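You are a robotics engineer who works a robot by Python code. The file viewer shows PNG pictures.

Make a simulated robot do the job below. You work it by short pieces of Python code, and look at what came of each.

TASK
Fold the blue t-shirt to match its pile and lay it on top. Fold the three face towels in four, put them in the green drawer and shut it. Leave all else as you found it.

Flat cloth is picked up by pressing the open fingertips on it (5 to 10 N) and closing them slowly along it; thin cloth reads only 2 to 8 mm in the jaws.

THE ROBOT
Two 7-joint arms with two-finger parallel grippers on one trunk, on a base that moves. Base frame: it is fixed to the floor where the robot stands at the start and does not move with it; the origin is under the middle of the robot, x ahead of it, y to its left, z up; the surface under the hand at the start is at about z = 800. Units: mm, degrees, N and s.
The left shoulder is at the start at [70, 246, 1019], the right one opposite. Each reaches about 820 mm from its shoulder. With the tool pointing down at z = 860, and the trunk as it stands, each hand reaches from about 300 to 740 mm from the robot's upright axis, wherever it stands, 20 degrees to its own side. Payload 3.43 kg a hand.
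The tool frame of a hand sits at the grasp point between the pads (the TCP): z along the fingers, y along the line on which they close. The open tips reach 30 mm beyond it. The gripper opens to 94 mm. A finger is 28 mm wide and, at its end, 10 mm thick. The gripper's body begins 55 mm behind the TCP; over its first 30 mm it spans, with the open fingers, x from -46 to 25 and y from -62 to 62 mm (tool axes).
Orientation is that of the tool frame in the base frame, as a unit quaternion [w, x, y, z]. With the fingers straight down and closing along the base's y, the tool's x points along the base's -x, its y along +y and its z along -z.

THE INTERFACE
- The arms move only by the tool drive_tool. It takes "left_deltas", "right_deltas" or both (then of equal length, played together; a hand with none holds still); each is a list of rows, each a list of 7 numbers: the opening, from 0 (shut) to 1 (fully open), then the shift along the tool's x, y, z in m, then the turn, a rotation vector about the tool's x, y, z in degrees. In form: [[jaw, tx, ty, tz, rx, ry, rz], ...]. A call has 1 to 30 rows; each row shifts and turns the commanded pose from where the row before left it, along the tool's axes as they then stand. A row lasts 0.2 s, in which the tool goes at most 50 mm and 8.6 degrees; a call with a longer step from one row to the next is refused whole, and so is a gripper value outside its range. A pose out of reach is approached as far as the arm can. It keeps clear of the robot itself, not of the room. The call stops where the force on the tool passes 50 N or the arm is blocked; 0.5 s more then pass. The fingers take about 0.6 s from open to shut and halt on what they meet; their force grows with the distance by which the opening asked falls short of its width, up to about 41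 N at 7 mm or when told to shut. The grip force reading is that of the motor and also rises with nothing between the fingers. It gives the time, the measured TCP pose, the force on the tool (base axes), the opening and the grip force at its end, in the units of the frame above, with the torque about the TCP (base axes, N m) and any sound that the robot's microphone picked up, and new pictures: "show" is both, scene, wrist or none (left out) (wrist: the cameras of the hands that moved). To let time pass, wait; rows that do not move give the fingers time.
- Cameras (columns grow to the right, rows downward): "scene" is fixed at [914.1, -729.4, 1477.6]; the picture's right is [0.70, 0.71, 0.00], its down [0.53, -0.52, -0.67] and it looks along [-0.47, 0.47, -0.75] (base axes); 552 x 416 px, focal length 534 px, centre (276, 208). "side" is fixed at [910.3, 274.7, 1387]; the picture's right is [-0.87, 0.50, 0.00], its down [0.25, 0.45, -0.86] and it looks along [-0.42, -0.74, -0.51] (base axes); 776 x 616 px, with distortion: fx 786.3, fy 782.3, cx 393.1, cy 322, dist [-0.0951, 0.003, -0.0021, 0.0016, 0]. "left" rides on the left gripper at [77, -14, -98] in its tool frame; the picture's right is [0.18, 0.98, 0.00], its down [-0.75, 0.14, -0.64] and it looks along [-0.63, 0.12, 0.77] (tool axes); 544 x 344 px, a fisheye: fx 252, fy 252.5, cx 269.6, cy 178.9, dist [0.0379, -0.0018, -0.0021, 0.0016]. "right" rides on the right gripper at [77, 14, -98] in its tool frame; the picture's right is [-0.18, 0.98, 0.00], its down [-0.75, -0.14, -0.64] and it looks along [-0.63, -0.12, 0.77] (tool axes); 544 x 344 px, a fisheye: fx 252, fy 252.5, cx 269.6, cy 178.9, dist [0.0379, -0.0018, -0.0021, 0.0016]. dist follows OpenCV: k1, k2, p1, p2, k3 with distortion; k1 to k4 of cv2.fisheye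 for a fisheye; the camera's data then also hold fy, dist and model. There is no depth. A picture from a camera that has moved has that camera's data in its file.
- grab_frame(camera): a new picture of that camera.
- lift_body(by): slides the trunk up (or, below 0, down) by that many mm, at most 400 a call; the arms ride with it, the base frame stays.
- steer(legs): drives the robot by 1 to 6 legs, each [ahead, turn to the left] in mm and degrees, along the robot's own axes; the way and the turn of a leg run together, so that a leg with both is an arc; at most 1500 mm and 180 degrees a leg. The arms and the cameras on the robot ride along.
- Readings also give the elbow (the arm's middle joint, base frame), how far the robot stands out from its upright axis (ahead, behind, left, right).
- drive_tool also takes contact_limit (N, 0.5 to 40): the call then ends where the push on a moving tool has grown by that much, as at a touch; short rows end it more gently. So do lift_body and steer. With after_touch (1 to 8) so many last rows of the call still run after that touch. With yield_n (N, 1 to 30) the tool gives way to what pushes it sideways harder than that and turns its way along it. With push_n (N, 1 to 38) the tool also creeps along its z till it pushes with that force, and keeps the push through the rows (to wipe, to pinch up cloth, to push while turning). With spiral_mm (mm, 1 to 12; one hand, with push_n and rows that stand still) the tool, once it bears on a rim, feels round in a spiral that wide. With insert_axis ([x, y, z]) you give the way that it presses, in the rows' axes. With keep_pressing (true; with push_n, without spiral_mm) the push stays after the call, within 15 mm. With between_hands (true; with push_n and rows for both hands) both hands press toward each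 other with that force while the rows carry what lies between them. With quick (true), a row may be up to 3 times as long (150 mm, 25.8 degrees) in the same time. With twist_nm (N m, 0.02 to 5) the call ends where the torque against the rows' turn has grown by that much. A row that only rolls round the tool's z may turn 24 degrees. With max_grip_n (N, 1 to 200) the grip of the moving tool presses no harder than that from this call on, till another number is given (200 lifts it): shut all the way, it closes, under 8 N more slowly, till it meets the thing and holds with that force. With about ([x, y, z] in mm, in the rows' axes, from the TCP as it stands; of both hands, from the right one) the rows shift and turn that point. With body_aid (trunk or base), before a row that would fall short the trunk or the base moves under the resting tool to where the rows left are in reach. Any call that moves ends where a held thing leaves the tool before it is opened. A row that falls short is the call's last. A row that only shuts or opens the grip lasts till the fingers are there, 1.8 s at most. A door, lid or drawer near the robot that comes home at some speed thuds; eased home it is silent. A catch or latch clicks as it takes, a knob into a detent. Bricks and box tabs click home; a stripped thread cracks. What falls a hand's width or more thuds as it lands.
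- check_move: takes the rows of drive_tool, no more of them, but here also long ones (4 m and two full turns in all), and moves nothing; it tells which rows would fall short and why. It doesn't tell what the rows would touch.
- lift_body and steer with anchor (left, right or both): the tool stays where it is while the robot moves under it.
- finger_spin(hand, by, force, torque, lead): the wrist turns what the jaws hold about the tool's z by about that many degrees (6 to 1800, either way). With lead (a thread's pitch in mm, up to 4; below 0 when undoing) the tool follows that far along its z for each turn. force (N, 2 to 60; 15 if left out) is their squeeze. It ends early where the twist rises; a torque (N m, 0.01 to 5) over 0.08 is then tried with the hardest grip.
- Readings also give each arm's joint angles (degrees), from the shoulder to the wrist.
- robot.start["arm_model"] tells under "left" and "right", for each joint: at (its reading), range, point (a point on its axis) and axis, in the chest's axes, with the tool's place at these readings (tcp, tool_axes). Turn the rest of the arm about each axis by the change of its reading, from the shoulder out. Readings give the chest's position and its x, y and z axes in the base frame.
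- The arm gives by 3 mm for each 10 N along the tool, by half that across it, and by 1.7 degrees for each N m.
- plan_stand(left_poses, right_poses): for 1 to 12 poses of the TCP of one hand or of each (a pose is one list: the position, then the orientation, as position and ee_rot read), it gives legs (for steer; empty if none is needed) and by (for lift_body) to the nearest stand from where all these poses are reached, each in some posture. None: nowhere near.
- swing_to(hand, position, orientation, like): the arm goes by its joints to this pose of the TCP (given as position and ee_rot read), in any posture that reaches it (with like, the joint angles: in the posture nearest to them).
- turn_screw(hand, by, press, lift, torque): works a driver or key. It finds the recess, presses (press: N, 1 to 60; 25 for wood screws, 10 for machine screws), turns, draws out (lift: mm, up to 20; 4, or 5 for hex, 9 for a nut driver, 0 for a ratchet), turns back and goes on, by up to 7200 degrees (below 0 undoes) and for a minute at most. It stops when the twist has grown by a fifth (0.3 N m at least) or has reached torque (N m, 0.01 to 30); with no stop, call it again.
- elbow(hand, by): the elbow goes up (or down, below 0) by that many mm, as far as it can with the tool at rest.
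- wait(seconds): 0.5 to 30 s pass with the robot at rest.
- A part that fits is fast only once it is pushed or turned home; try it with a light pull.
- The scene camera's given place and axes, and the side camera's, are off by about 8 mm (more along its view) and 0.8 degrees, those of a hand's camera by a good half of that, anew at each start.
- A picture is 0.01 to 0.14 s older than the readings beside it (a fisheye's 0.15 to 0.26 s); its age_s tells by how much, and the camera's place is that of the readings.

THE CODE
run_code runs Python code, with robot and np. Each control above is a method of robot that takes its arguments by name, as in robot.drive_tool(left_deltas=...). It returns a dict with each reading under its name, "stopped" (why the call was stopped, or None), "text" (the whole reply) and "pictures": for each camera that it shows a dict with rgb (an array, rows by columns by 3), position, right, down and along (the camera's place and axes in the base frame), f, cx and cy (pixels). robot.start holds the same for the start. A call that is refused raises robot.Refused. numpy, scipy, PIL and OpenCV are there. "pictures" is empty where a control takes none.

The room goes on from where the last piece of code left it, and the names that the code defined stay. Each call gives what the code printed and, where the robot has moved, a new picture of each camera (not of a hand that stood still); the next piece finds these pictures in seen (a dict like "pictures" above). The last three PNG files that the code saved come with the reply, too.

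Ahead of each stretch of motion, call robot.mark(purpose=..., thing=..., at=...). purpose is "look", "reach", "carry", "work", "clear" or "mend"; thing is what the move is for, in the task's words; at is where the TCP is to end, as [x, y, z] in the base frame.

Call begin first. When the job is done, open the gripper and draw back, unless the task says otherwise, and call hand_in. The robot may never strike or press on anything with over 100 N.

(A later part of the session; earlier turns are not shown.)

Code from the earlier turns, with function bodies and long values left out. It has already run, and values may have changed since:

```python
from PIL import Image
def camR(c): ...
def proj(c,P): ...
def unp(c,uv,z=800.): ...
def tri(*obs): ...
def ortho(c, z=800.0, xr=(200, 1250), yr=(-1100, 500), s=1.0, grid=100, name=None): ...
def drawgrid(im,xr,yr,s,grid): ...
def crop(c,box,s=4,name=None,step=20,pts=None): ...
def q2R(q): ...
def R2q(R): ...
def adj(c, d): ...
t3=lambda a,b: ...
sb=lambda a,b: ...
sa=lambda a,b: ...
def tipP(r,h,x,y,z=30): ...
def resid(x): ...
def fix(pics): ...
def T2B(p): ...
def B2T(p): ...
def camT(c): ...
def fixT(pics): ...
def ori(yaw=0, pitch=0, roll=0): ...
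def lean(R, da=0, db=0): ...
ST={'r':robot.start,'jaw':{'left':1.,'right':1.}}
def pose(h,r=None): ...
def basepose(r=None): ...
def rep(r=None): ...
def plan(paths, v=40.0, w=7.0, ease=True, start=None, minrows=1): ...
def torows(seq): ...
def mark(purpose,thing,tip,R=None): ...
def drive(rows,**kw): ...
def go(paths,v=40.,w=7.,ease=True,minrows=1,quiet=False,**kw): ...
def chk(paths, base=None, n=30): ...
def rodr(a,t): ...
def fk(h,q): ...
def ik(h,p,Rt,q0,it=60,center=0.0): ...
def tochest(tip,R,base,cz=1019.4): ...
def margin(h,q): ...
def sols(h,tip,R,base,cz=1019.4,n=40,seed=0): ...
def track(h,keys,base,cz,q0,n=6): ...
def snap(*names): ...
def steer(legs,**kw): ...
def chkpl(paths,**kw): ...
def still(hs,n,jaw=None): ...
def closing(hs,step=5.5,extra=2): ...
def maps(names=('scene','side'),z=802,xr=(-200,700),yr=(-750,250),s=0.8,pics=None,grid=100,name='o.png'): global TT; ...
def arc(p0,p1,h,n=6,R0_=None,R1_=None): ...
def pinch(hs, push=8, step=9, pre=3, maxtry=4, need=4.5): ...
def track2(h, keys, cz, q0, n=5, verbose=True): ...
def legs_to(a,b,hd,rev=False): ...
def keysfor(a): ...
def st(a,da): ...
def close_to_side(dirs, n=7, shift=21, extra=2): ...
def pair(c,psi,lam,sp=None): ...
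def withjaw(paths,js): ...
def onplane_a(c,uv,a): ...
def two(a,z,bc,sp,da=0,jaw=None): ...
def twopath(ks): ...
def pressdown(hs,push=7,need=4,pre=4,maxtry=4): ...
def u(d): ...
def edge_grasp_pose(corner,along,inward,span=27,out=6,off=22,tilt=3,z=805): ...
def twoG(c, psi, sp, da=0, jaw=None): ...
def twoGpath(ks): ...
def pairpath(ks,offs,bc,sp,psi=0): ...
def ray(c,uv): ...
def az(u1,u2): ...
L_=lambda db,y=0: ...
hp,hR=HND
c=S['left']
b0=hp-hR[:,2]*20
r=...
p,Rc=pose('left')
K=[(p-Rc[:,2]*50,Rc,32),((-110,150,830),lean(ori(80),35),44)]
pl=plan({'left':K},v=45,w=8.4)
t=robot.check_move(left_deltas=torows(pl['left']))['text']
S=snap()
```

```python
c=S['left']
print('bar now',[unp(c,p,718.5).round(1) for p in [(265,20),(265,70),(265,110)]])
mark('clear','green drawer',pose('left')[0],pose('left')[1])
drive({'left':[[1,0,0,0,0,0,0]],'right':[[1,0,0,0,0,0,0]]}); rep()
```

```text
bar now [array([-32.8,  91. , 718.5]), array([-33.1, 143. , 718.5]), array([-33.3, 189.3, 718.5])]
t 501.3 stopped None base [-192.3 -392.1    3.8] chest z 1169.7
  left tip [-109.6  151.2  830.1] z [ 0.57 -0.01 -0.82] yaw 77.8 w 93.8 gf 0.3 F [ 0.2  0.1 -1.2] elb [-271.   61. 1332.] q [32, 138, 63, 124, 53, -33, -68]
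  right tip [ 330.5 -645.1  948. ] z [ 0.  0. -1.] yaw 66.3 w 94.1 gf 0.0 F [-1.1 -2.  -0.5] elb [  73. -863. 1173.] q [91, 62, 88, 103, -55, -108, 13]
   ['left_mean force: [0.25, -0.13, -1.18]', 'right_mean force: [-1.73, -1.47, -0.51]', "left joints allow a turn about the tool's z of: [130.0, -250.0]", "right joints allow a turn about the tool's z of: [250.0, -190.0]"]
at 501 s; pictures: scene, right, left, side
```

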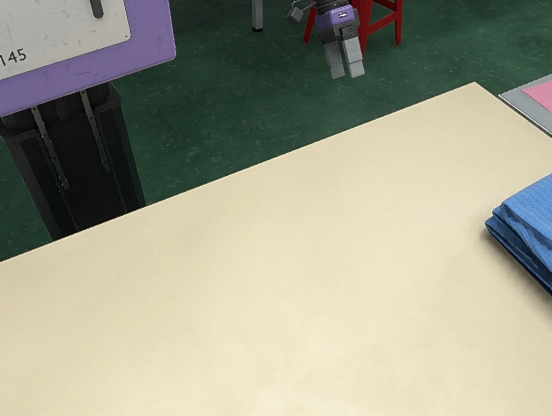

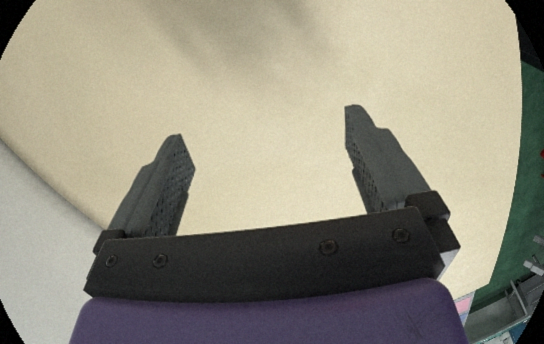

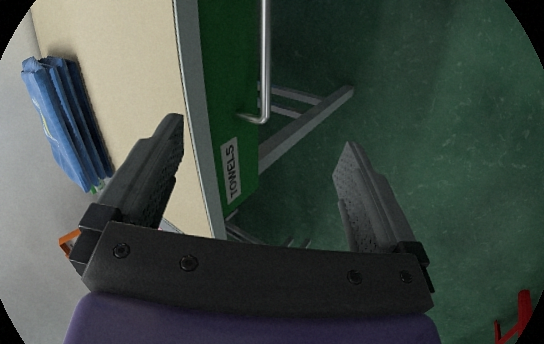

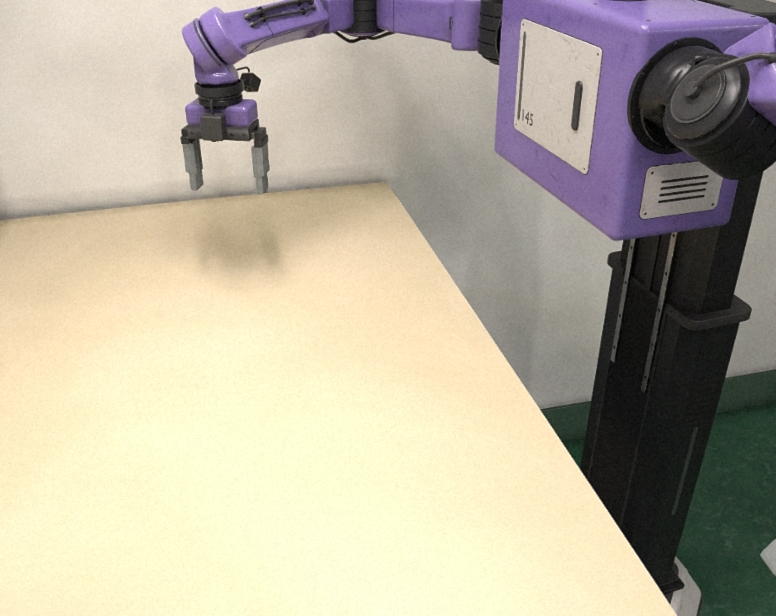

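Request:
hand_in()

```text
Handed in.
```

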